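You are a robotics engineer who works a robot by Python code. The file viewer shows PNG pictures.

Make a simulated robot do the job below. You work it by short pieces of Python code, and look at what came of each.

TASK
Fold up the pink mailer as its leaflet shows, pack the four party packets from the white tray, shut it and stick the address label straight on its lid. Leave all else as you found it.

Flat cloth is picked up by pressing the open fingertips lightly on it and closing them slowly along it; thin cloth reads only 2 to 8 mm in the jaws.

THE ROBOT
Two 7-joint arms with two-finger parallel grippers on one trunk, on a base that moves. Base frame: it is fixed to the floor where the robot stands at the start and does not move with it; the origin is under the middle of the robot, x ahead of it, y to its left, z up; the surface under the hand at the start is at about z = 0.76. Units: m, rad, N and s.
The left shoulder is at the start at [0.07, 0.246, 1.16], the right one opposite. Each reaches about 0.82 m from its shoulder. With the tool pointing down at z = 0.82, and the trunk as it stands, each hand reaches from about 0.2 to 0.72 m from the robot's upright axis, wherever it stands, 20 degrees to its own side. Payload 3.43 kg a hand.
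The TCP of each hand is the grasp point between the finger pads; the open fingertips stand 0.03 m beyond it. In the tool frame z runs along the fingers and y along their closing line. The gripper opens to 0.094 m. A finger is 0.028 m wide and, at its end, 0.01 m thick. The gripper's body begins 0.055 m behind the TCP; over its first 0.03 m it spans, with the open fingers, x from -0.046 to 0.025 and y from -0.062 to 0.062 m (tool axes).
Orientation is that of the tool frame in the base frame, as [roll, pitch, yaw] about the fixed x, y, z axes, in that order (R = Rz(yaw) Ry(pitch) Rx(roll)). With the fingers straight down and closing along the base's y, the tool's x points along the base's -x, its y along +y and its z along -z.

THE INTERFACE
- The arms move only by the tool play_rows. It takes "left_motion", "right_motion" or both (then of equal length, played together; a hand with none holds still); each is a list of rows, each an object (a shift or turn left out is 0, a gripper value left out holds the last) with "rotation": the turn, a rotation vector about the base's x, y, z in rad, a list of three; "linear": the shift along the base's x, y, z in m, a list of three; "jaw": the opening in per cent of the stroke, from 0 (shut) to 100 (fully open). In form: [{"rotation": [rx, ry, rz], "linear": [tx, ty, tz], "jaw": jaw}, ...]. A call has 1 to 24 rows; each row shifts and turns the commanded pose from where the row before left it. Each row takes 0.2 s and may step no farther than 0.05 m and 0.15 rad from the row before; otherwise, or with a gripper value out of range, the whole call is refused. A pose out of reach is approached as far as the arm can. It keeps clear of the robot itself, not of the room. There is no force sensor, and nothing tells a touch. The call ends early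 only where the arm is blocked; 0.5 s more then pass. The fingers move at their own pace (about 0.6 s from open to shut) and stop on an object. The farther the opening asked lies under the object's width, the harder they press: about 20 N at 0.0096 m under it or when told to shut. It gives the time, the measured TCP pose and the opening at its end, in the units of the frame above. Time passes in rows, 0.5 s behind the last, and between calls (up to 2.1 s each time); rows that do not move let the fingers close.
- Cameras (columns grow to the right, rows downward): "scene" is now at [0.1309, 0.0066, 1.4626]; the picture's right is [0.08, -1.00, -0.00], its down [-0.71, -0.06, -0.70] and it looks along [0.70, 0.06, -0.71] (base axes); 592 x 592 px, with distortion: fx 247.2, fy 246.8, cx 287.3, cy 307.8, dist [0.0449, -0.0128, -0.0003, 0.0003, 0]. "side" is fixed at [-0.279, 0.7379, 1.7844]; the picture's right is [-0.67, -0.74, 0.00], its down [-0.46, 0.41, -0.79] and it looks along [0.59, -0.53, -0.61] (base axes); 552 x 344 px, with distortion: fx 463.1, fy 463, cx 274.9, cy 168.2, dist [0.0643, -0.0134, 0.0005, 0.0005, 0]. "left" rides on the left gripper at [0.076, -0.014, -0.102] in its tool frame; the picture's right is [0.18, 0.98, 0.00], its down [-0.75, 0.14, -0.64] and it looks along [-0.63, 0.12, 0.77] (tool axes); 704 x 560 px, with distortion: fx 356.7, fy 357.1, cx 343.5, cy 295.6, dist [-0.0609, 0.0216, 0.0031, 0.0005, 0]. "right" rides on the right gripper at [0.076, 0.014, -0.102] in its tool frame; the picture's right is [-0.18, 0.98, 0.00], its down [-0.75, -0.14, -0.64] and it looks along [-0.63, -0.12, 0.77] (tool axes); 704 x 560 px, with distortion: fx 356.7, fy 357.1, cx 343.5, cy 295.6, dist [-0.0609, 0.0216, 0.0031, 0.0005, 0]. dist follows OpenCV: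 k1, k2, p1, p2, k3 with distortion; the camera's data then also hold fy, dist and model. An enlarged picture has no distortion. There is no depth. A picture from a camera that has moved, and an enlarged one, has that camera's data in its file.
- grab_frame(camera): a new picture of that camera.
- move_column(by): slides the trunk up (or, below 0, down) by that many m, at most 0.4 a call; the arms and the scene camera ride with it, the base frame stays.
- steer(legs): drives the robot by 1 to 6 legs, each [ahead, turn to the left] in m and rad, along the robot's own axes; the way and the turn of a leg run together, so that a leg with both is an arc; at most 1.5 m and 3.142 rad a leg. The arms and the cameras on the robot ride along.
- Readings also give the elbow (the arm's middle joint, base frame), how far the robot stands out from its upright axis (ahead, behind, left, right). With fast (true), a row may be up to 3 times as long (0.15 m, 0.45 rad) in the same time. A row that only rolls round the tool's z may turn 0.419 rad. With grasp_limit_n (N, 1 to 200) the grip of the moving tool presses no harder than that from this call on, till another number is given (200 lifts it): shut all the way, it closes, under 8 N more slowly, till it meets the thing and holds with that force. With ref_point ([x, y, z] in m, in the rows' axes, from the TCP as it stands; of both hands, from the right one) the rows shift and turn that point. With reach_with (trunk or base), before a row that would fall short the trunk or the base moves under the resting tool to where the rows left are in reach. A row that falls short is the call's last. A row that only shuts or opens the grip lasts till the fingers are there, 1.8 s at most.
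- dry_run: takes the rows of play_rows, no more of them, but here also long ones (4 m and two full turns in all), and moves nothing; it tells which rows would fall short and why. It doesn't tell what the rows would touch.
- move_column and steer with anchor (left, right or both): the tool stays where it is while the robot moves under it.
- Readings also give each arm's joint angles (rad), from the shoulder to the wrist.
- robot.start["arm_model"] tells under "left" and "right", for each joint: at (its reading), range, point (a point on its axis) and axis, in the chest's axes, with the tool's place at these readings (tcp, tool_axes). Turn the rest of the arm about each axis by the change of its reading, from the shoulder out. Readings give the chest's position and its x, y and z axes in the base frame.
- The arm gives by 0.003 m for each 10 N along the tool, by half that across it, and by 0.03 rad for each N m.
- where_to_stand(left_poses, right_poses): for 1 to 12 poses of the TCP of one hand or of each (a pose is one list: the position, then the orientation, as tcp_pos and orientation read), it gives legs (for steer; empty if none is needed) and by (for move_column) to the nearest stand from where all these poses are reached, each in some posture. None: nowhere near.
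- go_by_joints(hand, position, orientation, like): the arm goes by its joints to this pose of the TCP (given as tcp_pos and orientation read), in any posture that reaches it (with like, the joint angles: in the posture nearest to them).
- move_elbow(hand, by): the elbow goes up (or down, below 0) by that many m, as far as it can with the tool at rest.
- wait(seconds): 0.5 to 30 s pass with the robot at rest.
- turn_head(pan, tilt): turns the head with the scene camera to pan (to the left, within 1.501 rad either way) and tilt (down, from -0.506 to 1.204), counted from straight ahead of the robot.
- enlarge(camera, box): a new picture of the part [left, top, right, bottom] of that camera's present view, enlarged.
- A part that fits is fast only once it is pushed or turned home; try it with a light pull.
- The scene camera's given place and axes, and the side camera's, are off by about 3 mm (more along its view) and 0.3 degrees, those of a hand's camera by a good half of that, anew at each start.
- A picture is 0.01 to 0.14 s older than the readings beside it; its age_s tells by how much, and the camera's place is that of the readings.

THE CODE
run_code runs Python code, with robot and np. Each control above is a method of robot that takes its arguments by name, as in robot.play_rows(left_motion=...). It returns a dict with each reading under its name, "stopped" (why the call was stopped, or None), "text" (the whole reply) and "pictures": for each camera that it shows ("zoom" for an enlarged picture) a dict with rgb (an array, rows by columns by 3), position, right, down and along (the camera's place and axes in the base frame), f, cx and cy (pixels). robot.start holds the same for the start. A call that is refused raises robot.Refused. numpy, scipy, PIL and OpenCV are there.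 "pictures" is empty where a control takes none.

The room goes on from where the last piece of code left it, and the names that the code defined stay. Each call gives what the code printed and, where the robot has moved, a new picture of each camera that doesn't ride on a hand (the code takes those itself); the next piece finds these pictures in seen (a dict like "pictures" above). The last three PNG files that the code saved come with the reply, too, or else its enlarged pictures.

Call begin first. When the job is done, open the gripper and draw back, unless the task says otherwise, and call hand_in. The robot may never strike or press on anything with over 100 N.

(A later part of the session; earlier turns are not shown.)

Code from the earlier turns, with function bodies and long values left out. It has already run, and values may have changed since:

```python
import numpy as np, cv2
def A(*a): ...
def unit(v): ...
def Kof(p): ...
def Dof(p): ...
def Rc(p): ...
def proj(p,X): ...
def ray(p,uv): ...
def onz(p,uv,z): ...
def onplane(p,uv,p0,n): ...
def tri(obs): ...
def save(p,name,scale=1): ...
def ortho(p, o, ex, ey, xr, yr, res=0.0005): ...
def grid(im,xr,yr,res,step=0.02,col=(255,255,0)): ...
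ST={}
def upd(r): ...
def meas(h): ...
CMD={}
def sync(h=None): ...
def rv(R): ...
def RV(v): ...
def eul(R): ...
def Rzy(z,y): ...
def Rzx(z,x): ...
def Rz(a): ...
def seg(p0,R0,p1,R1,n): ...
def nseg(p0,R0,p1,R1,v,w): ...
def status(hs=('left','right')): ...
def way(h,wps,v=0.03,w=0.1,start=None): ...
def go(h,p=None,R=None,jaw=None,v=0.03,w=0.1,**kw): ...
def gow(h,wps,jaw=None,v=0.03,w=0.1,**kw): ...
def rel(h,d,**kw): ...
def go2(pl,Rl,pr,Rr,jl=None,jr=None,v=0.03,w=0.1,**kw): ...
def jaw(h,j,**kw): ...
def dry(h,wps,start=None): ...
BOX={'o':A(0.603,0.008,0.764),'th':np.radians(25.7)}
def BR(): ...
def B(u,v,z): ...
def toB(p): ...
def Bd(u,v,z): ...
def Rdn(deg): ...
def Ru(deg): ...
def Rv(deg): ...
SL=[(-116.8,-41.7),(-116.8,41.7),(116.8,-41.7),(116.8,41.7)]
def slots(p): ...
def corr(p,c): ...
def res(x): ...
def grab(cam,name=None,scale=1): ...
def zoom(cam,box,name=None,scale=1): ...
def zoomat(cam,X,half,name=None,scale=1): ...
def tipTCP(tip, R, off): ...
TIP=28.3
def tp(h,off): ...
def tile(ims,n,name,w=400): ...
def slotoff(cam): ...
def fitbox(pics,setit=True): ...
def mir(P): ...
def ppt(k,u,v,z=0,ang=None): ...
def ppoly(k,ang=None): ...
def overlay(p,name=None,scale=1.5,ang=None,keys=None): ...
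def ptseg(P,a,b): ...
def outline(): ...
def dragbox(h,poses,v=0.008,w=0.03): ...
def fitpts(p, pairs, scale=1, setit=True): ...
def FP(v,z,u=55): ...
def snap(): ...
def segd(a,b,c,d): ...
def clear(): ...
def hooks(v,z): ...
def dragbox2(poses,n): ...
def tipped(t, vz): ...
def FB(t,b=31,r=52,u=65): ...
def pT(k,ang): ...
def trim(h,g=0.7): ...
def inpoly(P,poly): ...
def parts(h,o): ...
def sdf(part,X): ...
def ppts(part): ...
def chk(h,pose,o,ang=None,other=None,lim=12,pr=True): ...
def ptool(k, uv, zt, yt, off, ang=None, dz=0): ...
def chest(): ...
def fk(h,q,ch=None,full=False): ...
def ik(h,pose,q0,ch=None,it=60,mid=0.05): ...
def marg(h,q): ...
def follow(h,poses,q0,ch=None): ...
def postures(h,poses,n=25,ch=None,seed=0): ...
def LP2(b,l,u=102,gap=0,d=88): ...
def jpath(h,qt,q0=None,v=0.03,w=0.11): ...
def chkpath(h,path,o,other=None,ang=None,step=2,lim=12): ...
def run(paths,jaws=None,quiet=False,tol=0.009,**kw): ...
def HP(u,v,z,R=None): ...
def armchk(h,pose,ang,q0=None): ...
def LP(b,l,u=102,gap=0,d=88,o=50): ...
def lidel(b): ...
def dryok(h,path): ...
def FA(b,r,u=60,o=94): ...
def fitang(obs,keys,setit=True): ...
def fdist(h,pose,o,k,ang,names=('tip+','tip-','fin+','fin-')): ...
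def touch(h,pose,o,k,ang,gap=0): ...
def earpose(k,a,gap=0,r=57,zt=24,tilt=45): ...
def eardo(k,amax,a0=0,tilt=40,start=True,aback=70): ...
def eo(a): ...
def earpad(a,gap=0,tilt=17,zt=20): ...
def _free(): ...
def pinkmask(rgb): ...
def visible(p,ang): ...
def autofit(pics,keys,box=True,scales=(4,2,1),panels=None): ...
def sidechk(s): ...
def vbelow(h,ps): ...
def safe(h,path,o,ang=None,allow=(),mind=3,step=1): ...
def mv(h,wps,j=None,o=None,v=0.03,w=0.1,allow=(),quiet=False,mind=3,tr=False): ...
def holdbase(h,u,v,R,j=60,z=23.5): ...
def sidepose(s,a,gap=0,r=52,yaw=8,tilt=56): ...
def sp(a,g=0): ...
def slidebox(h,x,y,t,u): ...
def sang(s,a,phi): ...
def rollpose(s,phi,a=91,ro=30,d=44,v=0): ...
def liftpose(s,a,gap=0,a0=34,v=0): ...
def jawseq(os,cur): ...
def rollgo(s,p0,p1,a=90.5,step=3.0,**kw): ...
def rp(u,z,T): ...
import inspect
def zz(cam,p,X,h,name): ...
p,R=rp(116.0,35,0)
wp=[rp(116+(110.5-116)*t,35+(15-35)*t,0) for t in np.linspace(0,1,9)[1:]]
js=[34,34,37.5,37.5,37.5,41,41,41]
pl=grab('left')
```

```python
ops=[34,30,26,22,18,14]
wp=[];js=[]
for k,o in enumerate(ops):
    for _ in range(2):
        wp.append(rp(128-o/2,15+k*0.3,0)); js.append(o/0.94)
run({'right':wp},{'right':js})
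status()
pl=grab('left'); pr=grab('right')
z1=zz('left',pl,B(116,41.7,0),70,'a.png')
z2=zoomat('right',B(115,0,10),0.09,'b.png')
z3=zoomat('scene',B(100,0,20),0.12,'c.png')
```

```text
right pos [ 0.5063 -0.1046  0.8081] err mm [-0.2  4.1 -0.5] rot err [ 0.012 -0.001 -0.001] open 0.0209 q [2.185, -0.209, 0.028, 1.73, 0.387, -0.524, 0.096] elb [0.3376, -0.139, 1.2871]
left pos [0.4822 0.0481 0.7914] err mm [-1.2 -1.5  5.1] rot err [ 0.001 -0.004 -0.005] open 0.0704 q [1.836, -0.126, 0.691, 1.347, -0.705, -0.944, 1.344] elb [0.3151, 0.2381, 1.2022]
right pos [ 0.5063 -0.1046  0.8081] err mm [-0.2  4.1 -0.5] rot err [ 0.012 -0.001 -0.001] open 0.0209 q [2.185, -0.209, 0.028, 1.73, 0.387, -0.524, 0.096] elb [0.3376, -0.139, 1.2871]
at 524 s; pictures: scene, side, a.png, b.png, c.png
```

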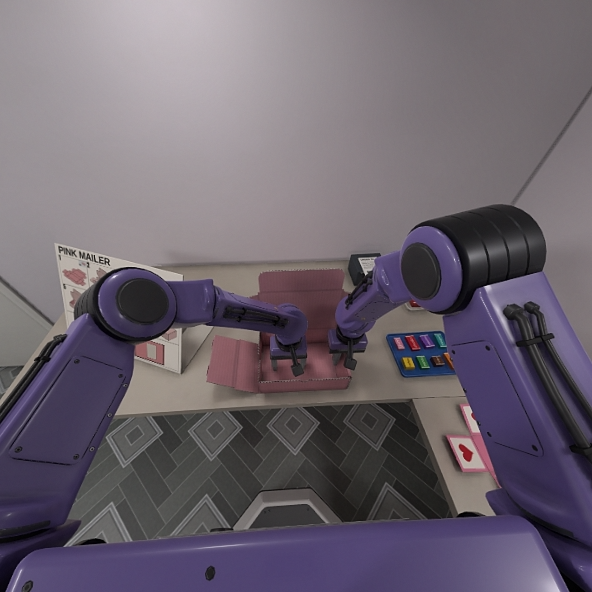

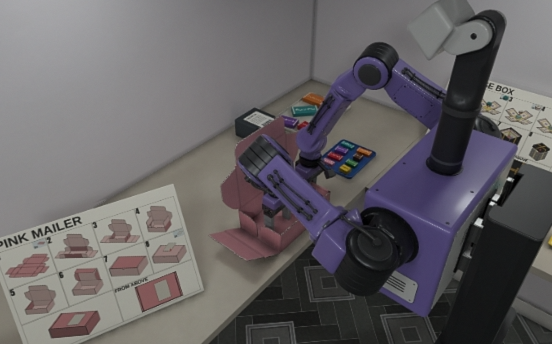

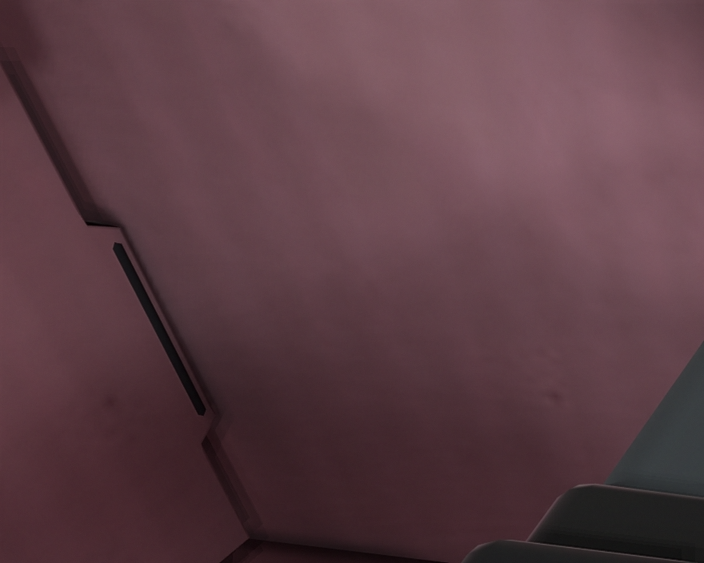

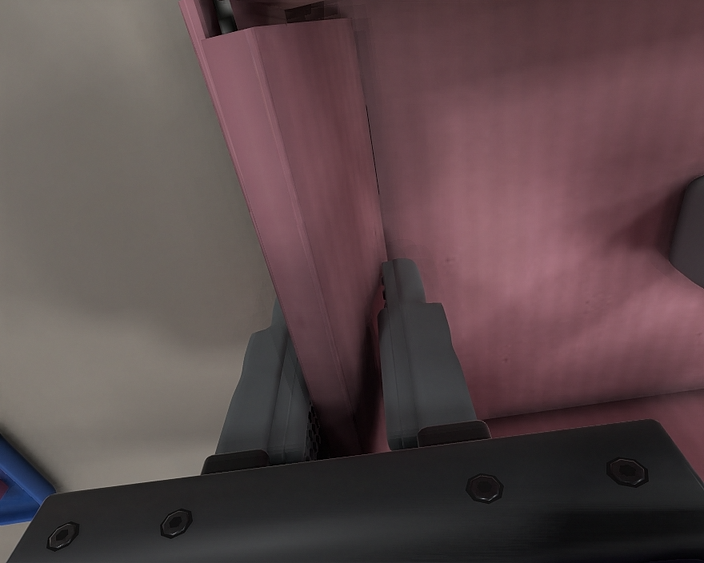

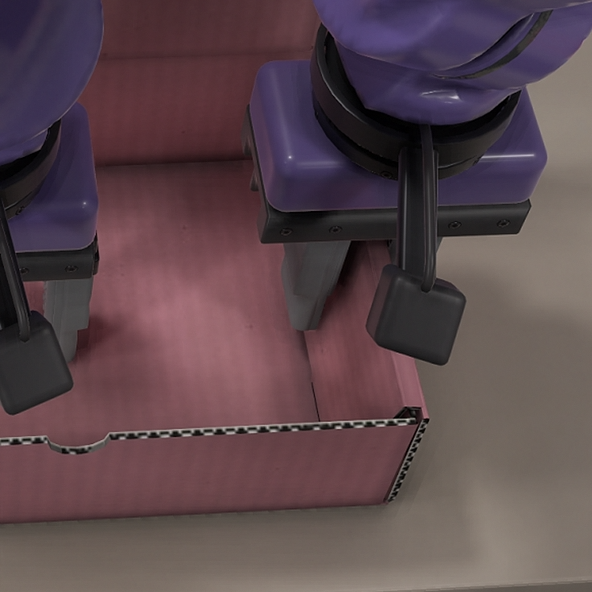

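```python
for o in [10.5,7,3.5]:
    run({'right':[rp(119.5,17,1)]*2},{'right':o/0.94})
    status(['left'])
    if ST['right_opening']<0.0155: break
pl=grab('left'); pr=grab('right')
z1=zz('left',pl,B(116,41.7,0),70,'a.png')
z2=zoomat('right',B(115,0,10),0.09,'b.png')
z3=zoomat('scene',B(100,0,20),0.12,'c.png')
```

```text
right pos [ 0.5066 -0.1056  0.8085] err mm [ 0.2  2.1 -0.6] rot err [ 0.008 -0.002  0.   ] open 0.0179 q [2.185, -0.192, 0.033, 1.731, 0.386, -0.52, 0.082] elb [0.3394, -0.1418, 1.2859]
left pos [0.4823 0.0481 0.7914] err mm [-1.1 -1.5  5.1] rot err [ 0.001 -0.004 -0.005] open 0.0704 q [1.836, -0.126, 0.691, 1.347, -0.705, -0.944, 1.344] elb [0.3151, 0.2381, 1.2022]
right pos [ 0.5067 -0.1059  0.8085] err mm [ 0.3  1.8 -0.6] rot err [ 0.007 -0.003 -0.001] open 0.0169 q [2.185, -0.194, 0.031, 1.731, 0.386, -0.52, 0.084] elb [0.3412, -0.1409, 1.2882]
left pos [0.4823 0.048  0.7914] err mm [-1.1 -1.6  5.1] rot err [ 0.001 -0.004 -0.005] open 0.0704 q [1.836, -0.126, 0.691, 1.349, -0.705, -0.944, 1.344] elb [0.3124, 0.2411, 1.2018]
right pos [ 0.5061 -0.106   0.8087] err mm [-0.3  1.7 -0.4] rot err [ 0.003 -0.003  0.   ] open 0.016 q [2.185, -0.199, 0.03, 1.731, 0.386, -0.52, 0.087] elb [0.3374, -0.1433, 1.2871]
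left pos [0.4823 0.048  0.7914] err mm [-1.1 -1.6  5.1] rot err [ 0.001 -0.004 -0.005] open 0.0704 q [1.836, -0.126, 0.691, 1.349, -0.705, -0.944, 1.344] elb [0.3124, 0.2411, 1.2018]
at 526 s; pictures: scene, side, a.png, b.png, c.png
```

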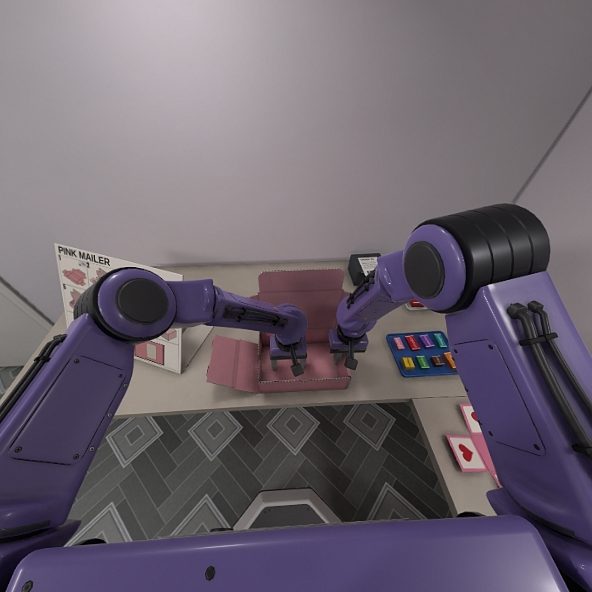

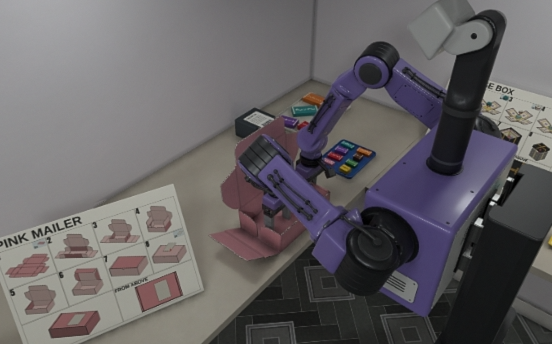

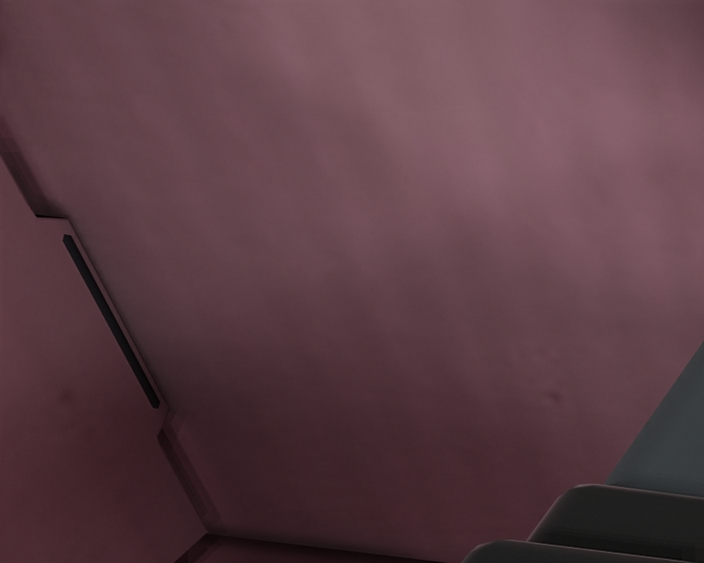

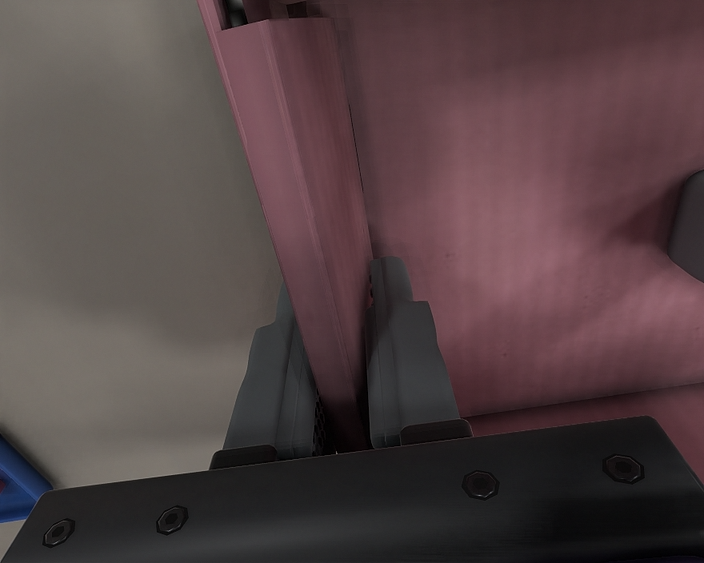

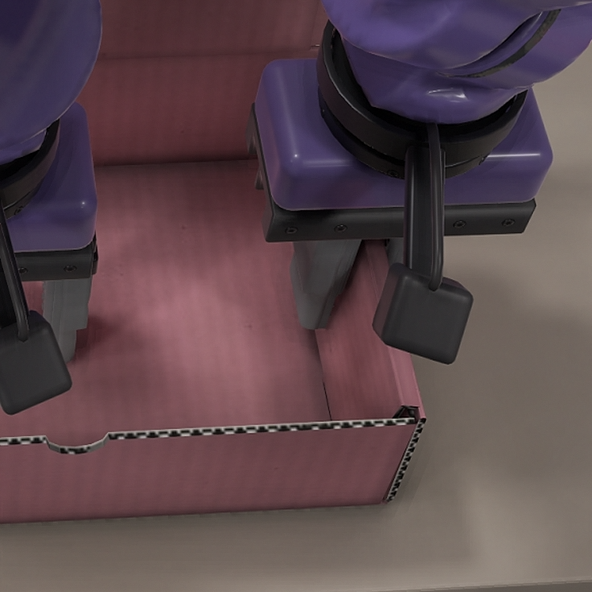

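```python
for uv in [(68,220),(172,412),(36,215),(158,432),(213,533),(66,235),(157,407)]:
    print(uv, toB(onz(z1,uv,BOX['o'][2])[0]).round(1), toB(onz(z1,uv,BOX['o'][2]+0.0035)[0]).round(1))
print(toB(meas('right')[0]), toB(tp('right',(0,0,TIP))))
pl=grab('left','b.png',1.5)
z3=zoomat('scene',B(118,-60,30),0.05,'c.png')
z2=zoomat('right',B(118,-60,30),0.04,'a.png')
print(SL)
```

```text
(68, 220) [107.4  31.4   0. ] [103.8  28.6   3.5]
(172, 412) [107.1  58.9   0. ] [103.5  55.3   3.5]
(36, 215) [110.6  31.4   0. ] [106.9  28.5   3.5]
(158, 432) [110.1  62.7   0. ] [106.4  59.1   3.5]
(213, 533) [110.1  80.4   0. ] [106.4  76.3   3.5]
(66, 235) [108.5  33.6   0. ] [104.9  30.7   3.5]
(157, 407) [108.6  58.4   0. ] [105.   54.8   3.5]
[118.2997  -0.0071  44.8588] [ 17098.1437 115957.4744  15836.1588]
[(-116.8, -41.7), (-116.8, 41.7), (116.8, -41.7), (116.8, 41.7)]
at 526 s; pictures: b.png, c.png, a.png
```

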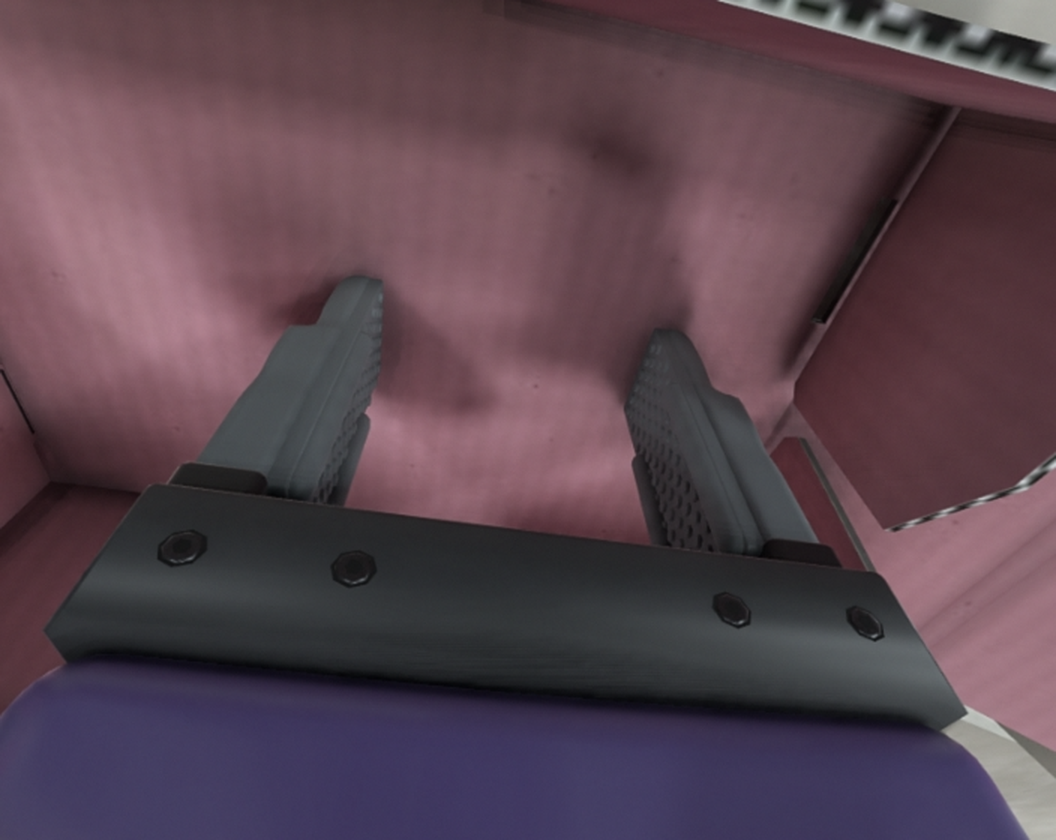

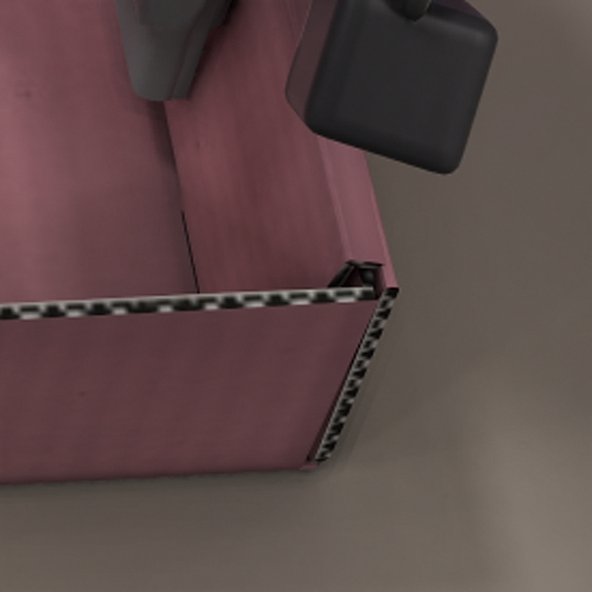

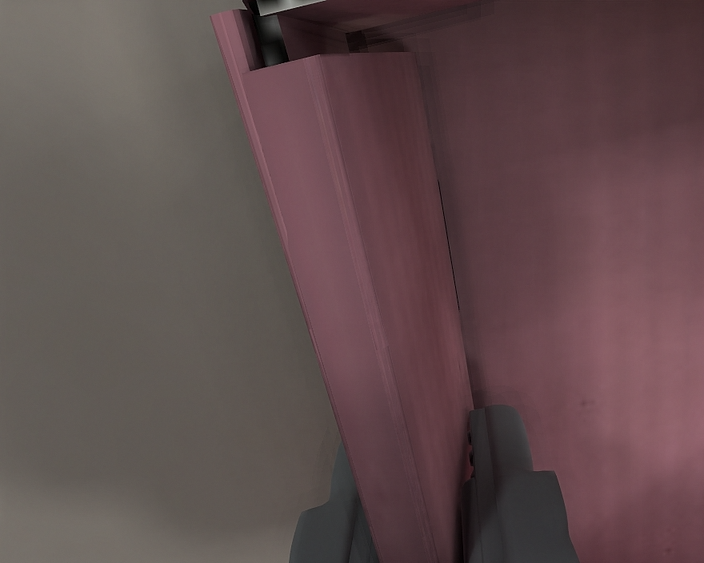

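```python
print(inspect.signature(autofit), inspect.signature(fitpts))
zl=zz('left',pl,B(-116.8,41.7,0),70,'a.png')
zs=zoomat('scene',B(0,-30,20),0.16,None); overlay(zs,'b.png',1.7)
overlay(zl,'c.png',1)
```

```text
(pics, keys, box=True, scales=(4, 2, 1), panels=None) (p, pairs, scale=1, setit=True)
at 526 s; pictures: a.png, b.png, c.png
```

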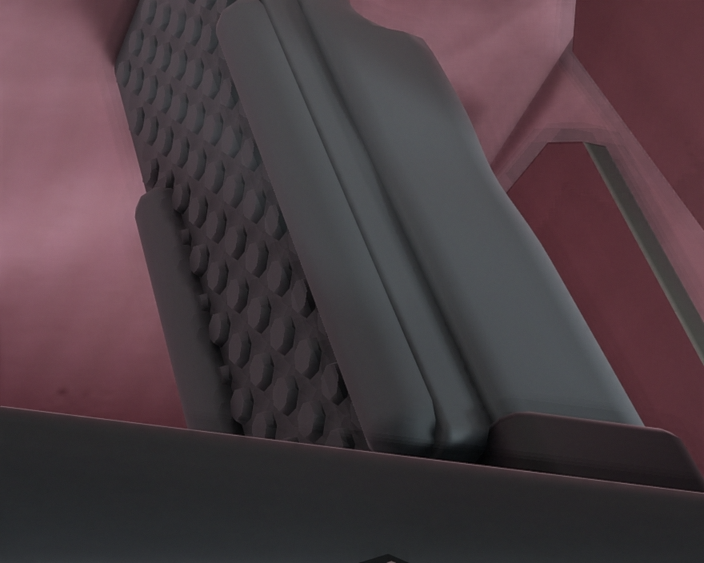

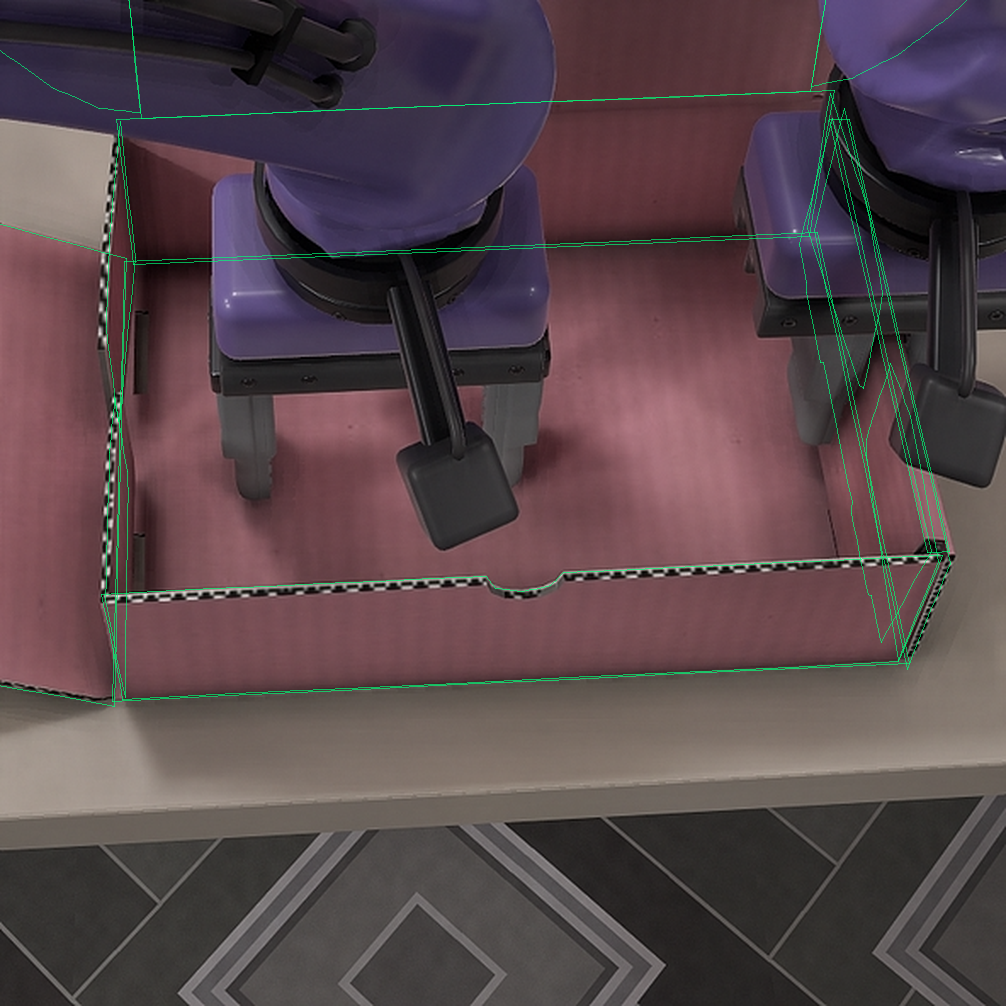

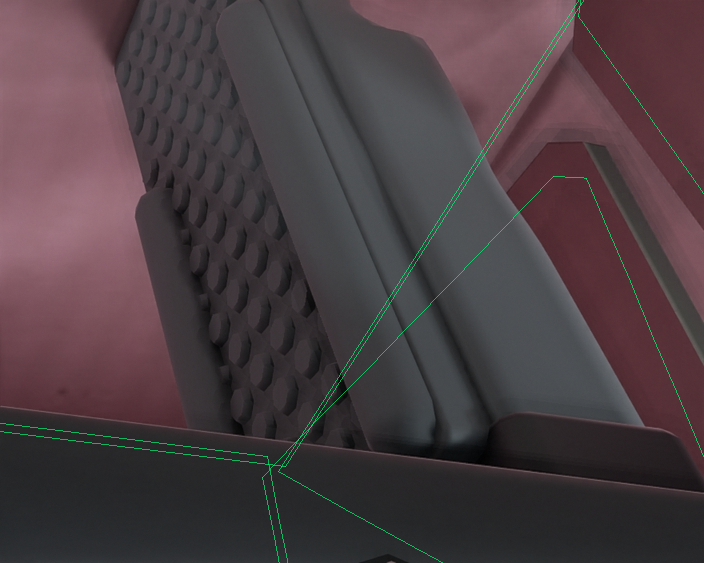

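```python
go('left',CMD['left'][0]-A([0,0,0.0025]),v=0.002)
# open, keep inner face
def rf(face,z,o,T):  # inner pad face at u=face
    return rp(face+o/2,z,T)
run({'right':[rf(109,16,20,0),rf(108.5,15,24,-1),rf(108,14,28,-2),rf(107,12,32,-3),rf(107,11,32,-3)]},{'right':[20/.94,24/.94,28/.94,32/.94,32/.94]})
pl=grab('left'); z0=zz('left',pl,B(116,41.7,0),70,'a.png')
n=12
run({'right':[rf(107+11*t,11+8*t,32,-3) for t in np.linspace(0,1,n+1)[1:]]})
status(['left'])
pl=grab('left'); z1=zz('left',pl,B(116,41.7,0),70,'b.png')
z2=zoomat('right',B(115,0,10),0.09,'c.png')
```

```text
left pos [0.4823 0.048  0.7914] err mm [-1.1 -1.6  7.6] rot err [ 0.001 -0.004 -0.005] open 0.0704 q [1.834, -0.126, 0.691, 1.347, -0.703, -0.944, 1.342] elb [0.3124, 0.2411, 1.2018]
right pos [ 0.5063 -0.1072  0.8052] err mm [-0.3  2.   2.1] rot err [-0.001 -0.004 -0.002] open 0.0328 q [2.173, -0.25, 0.024, 1.719, 0.293, -0.525, 0.213] elb [0.3346, -0.1242, 1.2791]
right pos [ 0.5057 -0.1153  0.8097] err mm [-2.5  4.8 -1.4] rot err [ 0.005 -0.001 -0.004] open 0.0348 q [2.19, -0.225, 0.023, 1.738, 0.284, -0.522, 0.197] elb [0.3365, -0.133, 1.2892]
left pos [0.4837 0.0481 0.7925] err mm [ 0.3 -1.5  8.7] rot err [-0.002 -0.007 -0.005] open 0.0702 q [1.836, -0.127, 0.693, 1.346, -0.702, -0.948, 1.342] elb [0.3118, 0.2407, 1.1962]
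at 531 s; pictures: scene, side, a.png, b.png, c.png
```

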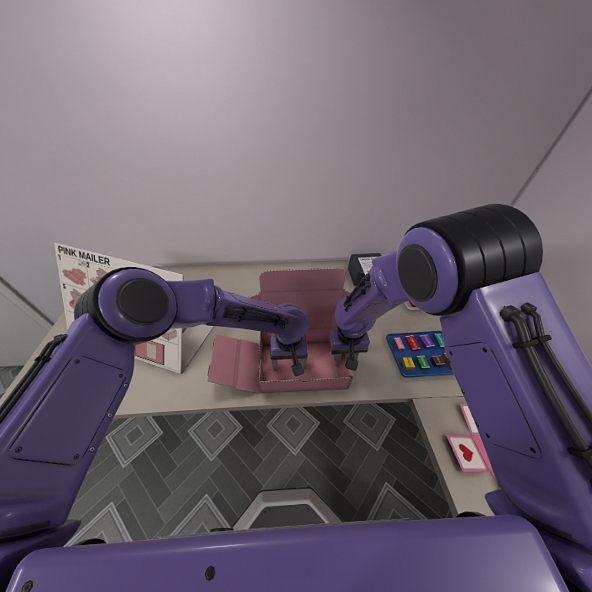

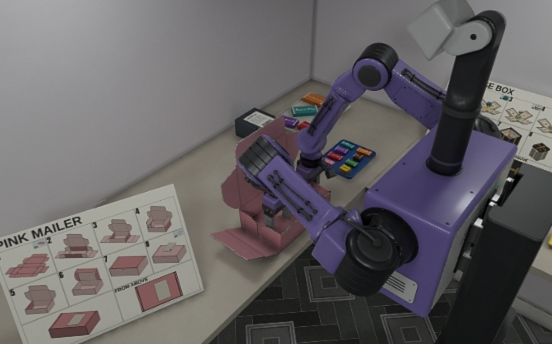

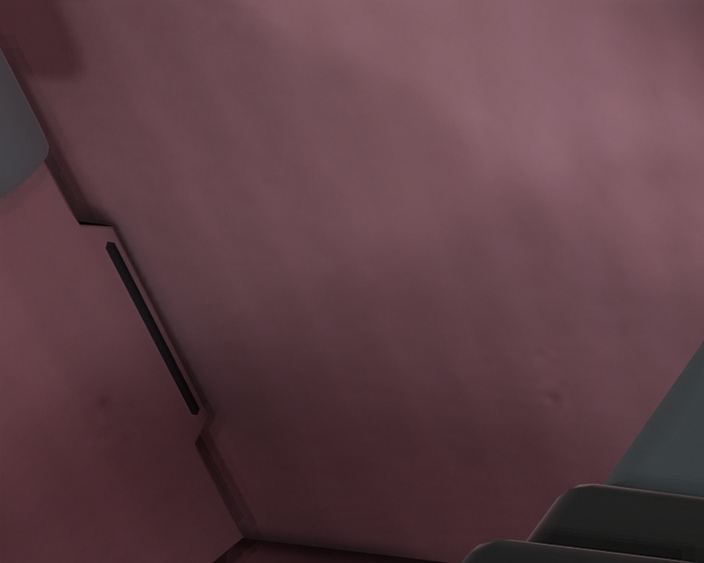

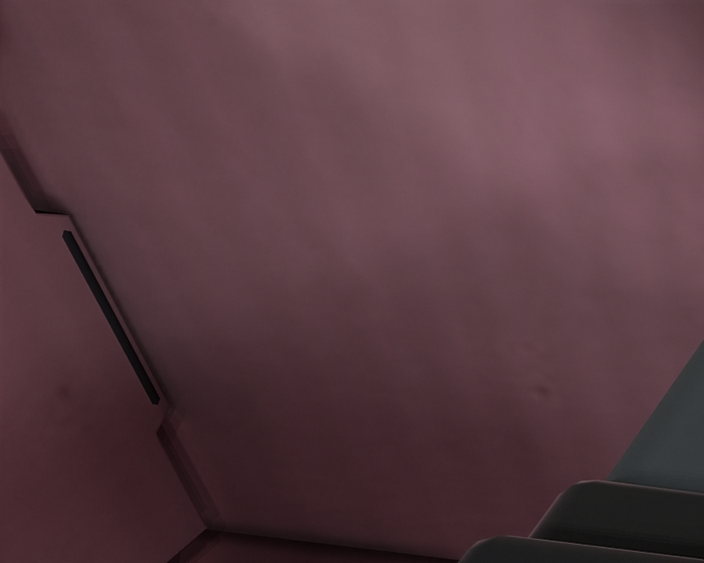

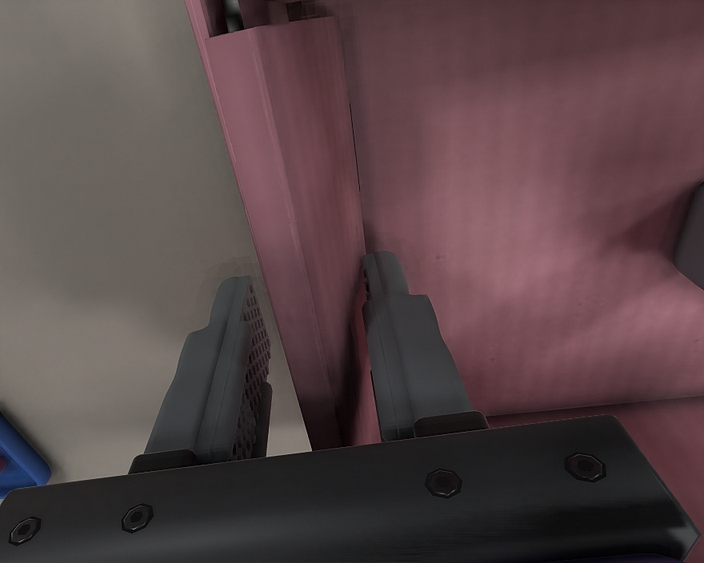

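```python
zs=zoomat('scene',B(118,-76,55),0.03,'a.png')
zr=zoomat('right',B(116,-76,50),0.03,'b.png')
zl=zoomat('left',B(-116.8,-41.7,0),0.025,'c.png')
print(zs['f'],zr['f'],zl['f'])
```

```text
3871.2 663.9 1368.3
at 531 s; pictures: a.png, b.png, c.png
```

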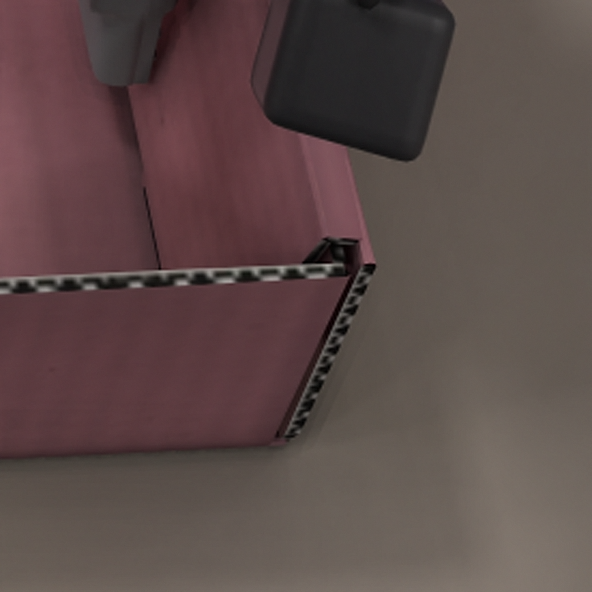

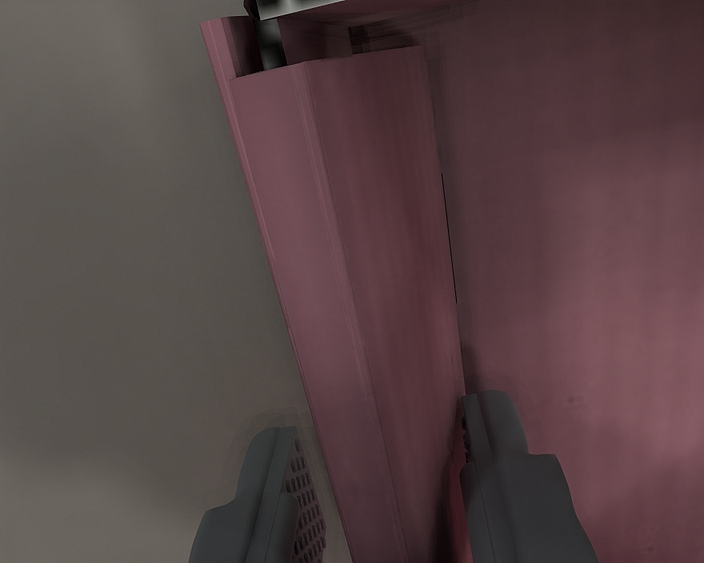

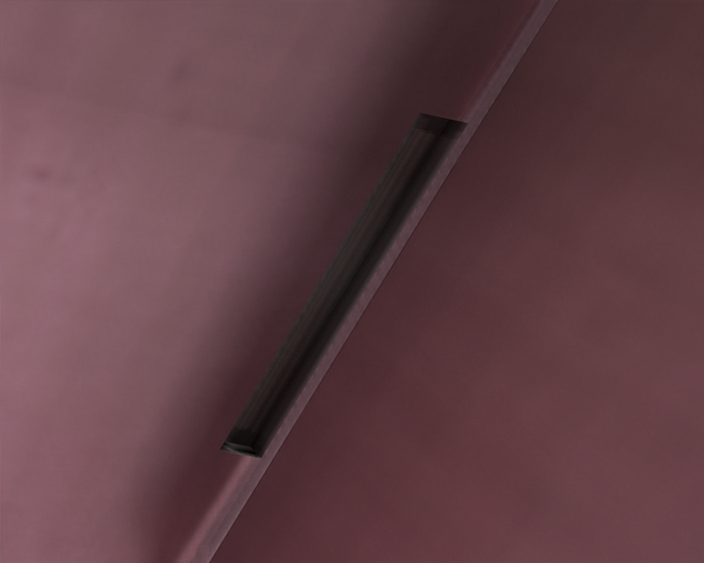

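```python
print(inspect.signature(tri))
def tri2(obs):
    M=np.zeros((3,3)); b=np.zeros(3); L=[]
    for p,uv in obs:
        d=np.ravel(ray(p,uv)); d=d/np.linalg.norm(d); o=np.array(p['position']); P=np.eye(3)-np.outer(d,d); M+=P; b+=P@o; L.append((o,P))
    X=np.linalg.solve(M,b); return X,[round(1000*np.linalg.norm(P@(X-o)),1) for o,P in L]
for nm,a,b in [('outer top',(376,264),(200,21)),('spine out',(360,240),(231,79)),('spine in',(325,237),(303,62)),('barb rear',(145,187),(456,302))]:
    X,e=tri2([(zs,a),(zr,b)]); print(nm,toB(X).round(1),e)
for z in (0,3.5): print(z,toB(onz(zr,(424,45),BOX['o'][2]+z/1000)[0]).round(1), toB(onz(zr,(442,173),BOX['o'][2]+z/1000)[0]).round(1),toB(onz(zr,(456,302),BOX['o'][2]+z/1000)[0]).round(1))
for uv in [(420,113),(467,123),(221,448),(262,458)]: print(toB(onz(zl,uv,BOX['o'][2])[0]).round(1))
print(toB(np.array(zr['position'])),toB(np.array(zl['position'])))
```

```text
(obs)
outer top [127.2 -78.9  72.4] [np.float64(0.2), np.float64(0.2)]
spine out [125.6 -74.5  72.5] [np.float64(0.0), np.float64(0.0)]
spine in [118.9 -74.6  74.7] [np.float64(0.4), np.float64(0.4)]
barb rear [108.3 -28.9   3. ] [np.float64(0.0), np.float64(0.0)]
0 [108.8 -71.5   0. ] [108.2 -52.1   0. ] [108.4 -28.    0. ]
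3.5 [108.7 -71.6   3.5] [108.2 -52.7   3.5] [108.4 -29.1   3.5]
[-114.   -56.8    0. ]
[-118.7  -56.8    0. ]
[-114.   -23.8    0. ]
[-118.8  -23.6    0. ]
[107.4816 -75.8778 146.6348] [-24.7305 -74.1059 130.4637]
at 531 s; pictures: none, as the robot has not moved
```

```python
run({'right':[rf(113,18,32,-3),rf(109,17,32,-3),rf(106,14,32,-3),rf(106,10,32,-3),rf(106,10,32,-3)]},quiet=True)
run({'right':[rp(121,10,-3),rp(120,10,-3),rp(119,10,-3),rp(119,10,-3)]},{'right':[28/.94,24/.94,20/.94,12/.94]})
run({'right':[rp(119,10,-3)]*2},{'right':0},grasp_limit_n=38)
for T in (-1,1,3):
    run({'right':[rp(120,10.5,T-1),rp(120,10.5,T)]})
status(['left'])
pl=grab('left'); z1=zz('left',pl,B(116,41.7,0),70,'b.png')
z2=zoomat('right',B(115,0,10),0.09,'c.png')
```

```text
right pos [ 0.5061 -0.1077  0.8021] err mm [ 0.1 -2.5 -0. ] rot err [ 0.012  0.001 -0.002] open 0.0186 q [2.168, -0.239, 0.028, 1.716, 0.29, -0.525, 0.209] elb [0.3368, -0.131, 1.2762]
right pos [ 0.5062 -0.1077  0.8022] err mm [ 0.2 -2.5  0.1] rot err [ 0.019  0.002 -0.003] open 0.0154 q [2.168, -0.23, 0.031, 1.714, 0.29, -0.524, 0.204] elb [0.3372, -0.133, 1.2808]
right pos [ 0.5063 -0.1079  0.8023] err mm [ 0.  -0.7 -0.3] rot err [ 0.004 -0.001 -0.004] open 0.0133 q [2.168, -0.202, 0.038, 1.721, 0.286, -0.515, 0.183] elb [0.3415, -0.137, 1.2797]
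right pos [ 0.5063 -0.1079  0.8023] err mm [-0.1  0.3 -0.3] rot err [-0.012 -0.004 -0.003] open 0.013 q [2.168, -0.176, 0.047, 1.724, 0.284, -0.508, 0.166] elb [0.3439, -0.1475, 1.2821]
right pos [ 0.5063 -0.1076  0.8025] err mm [-0.3  1.5 -0.1] rot err [-0.023 -0.005 -0.002] open 0.0138 q [2.168, -0.147, 0.056, 1.728, 0.283, -0.501, 0.143] elb [0.3452, -0.1515, 1.2808]
left pos [0.4829 0.0488 0.7935] err mm [-0.5 -0.8  9.7] rot err [ 0.001 -0.005 -0.005] open 0.07 q [1.836, -0.124, 0.691, 1.347, -0.702, -0.946, 1.34] elb [0.311, 0.2418, 1.202]
at 536 s; pictures: scene, side, b.png, c.png
```

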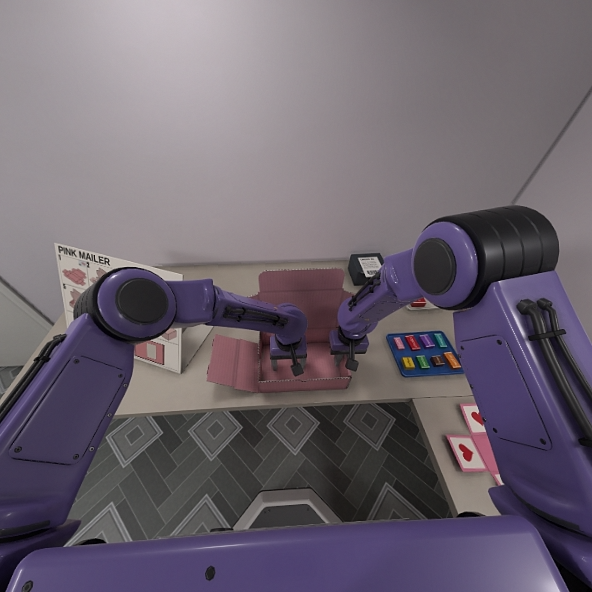

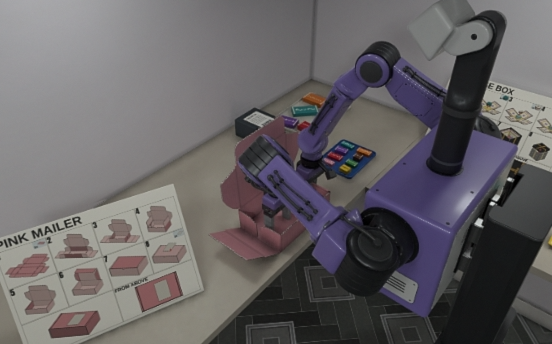

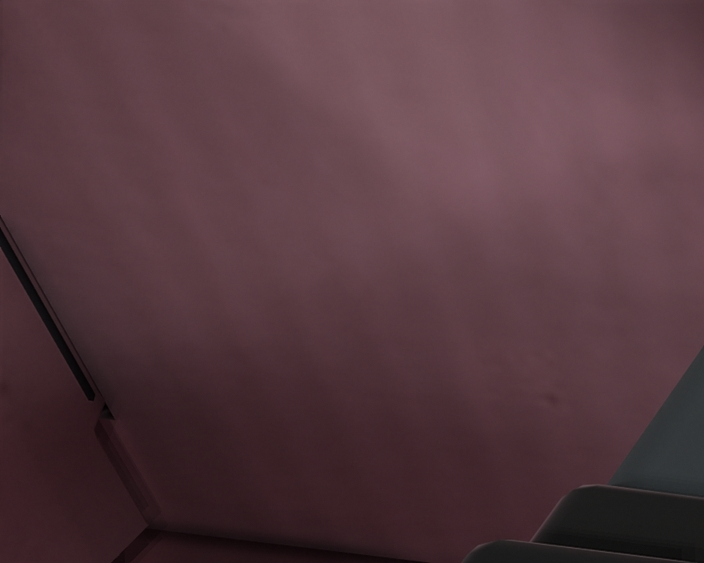

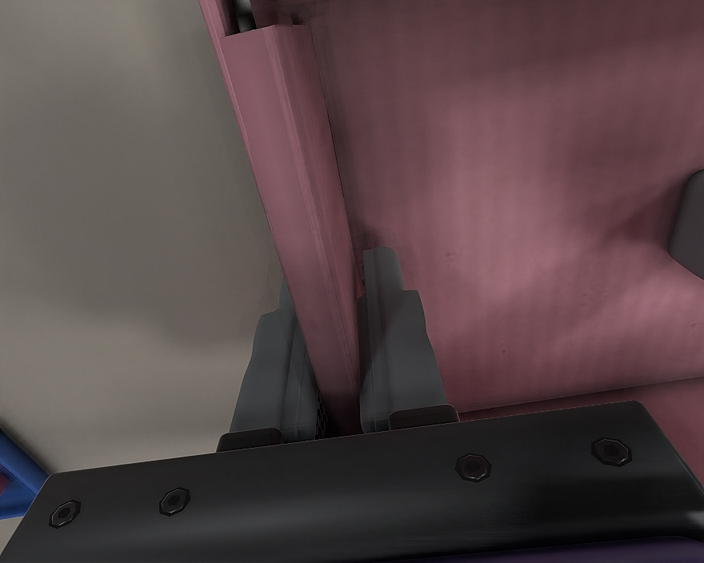

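```python
for T in (1,-1,-2):
    run({'right':[rp(120.5,10,T+0.5),rp(120.5,9.7,T)]})
status(['left'])
pl=grab('left'); z1=zz('left',pl,B(116,41.7,0),50,'a.png')
z2=zoomat('right',B(116,-55,10),0.035,'b.png')
zs=zoomat('scene',B(112,-50,20),0.04,'c.png')
```

```text
right pos [ 0.5063 -0.1079  0.8024] err mm [-0.2  0.8  0.6] rot err [-0.01  -0.004 -0.004] open 0.0129 q [2.168, -0.175, 0.047, 1.724, 0.284, -0.506, 0.164] elb [0.3442, -0.1472, 1.2814]
right pos [ 0.5063 -0.1078  0.8023] err mm [-0.1 -0.1  0.5] rot err [ 0.008 -0.004 -0.006] open 0.0129 q [2.168, -0.197, 0.04, 1.721, 0.286, -0.511, 0.18] elb [0.3397, -0.1386, 1.2837]
right pos [ 0.5063 -0.1079  0.8023] err mm [ 0.  -0.7  0.5] rot err [ 0.015 -0.002 -0.003] open 0.0134 q [2.168, -0.211, 0.037, 1.719, 0.286, -0.513, 0.19] elb [0.3408, -0.1367, 1.2806]
left pos [0.4829 0.0488 0.7935] err mm [-0.5 -0.8  9.7] rot err [ 0.001 -0.005 -0.005] open 0.07 q [1.836, -0.124, 0.691, 1.347, -0.703, -0.946, 1.34] elb [0.311, 0.2418, 1.202]
at 539 s; pictures: scene, side, a.png, b.png, c.png
```

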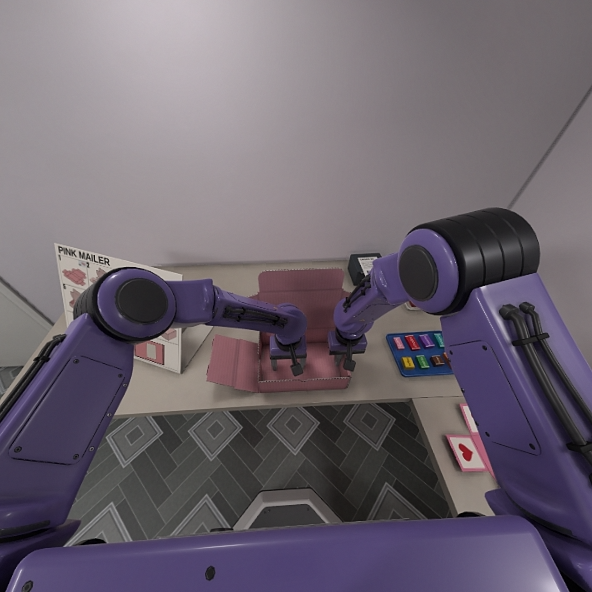

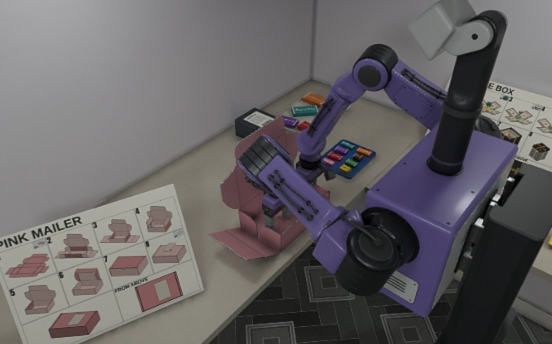

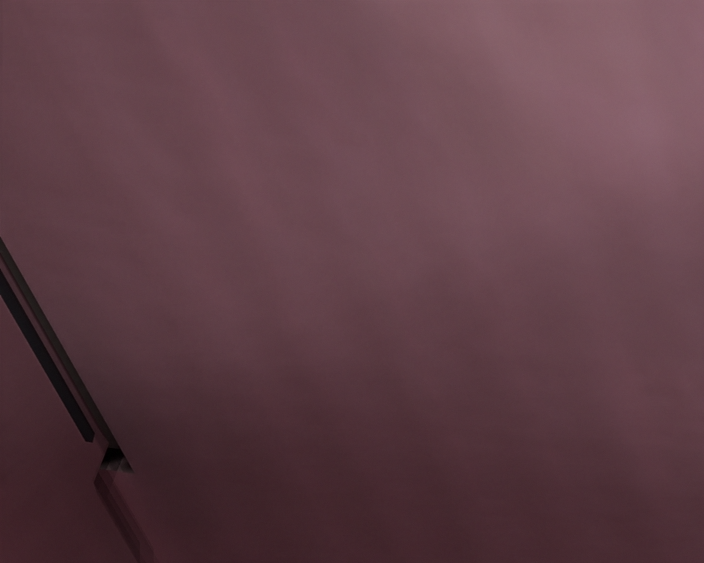

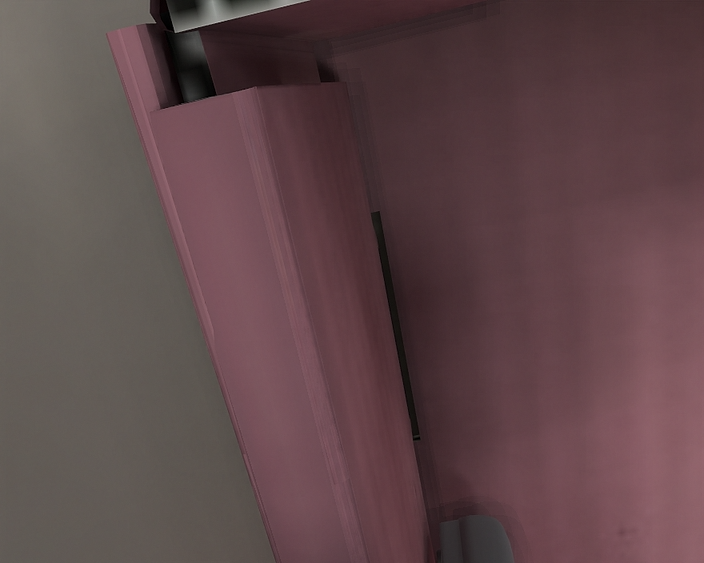

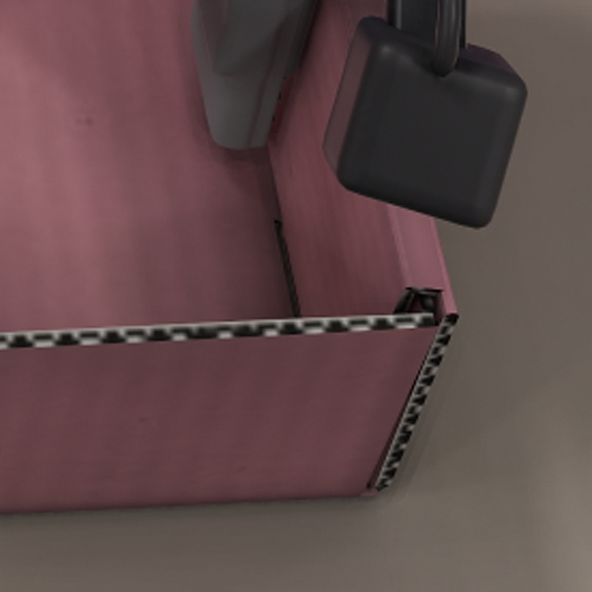

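```python
run({'right':[rp(120.5,z,-0.5) for z in (9,8,7,6)]}); status(['left'])
run({'right':[rp(120.5,6,0)]*4},{'right':0},grasp_limit_n=6)
run({'right':[rp(120.5,z,0) for z in (5,4,4)]}); status(['left'])
pl=grab('left'); z1=zz('left',pl,B(116,41.7,0),50,'a.png')
z2=zoomat('right',B(116,-55,10),0.035,'b.png')
zs=zoomat('scene',B(112,-50,20),0.04,'c.png')
```

```text
right pos [ 0.5063 -0.1078  0.8023] err mm [-0.1  0.1  4.2] rot err [-0.    -0.004 -0.005] open 0.0134 q [2.166, -0.195, 0.04, 1.719, 0.284, -0.51, 0.18] elb [0.3398, -0.1385, 1.2794]
left pos [0.4829 0.0488 0.7936] err mm [-0.5 -0.8  9.8] rot err [ 0.002 -0.008 -0.005] open 0.07 q [1.834, -0.124, 0.691, 1.344, -0.703, -0.946, 1.34] elb [0.311, 0.2418, 1.202]
right pos [ 0.5064 -0.1077  0.8017] err mm [-0.   0.5  3.6] rot err [-0.007 -0.008 -0.005] open 0.0138 q [2.164, -0.194, 0.04, 1.721, 0.284, -0.504, 0.178] elb [0.3408, -0.1379, 1.2819]
right pos [ 0.5049 -0.1081  0.7993] err mm [-1.5  0.1  3.2] rot err [-0.006 -0.008 -0.005] open 0.0141 q [2.159, -0.194, 0.04, 1.717, 0.283, -0.499, 0.175] elb [0.343, -0.1383, 1.2787]
left pos [0.4829 0.0488 0.7936] err mm [-0.5 -0.8  9.8] rot err [ 0.002 -0.008 -0.005] open 0.07 q [1.834, -0.124, 0.691, 1.346, -0.703, -0.946, 1.34] elb [0.311, 0.2418, 1.202]
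at 542 s; pictures: scene, side, a.png, b.png, c.png
```

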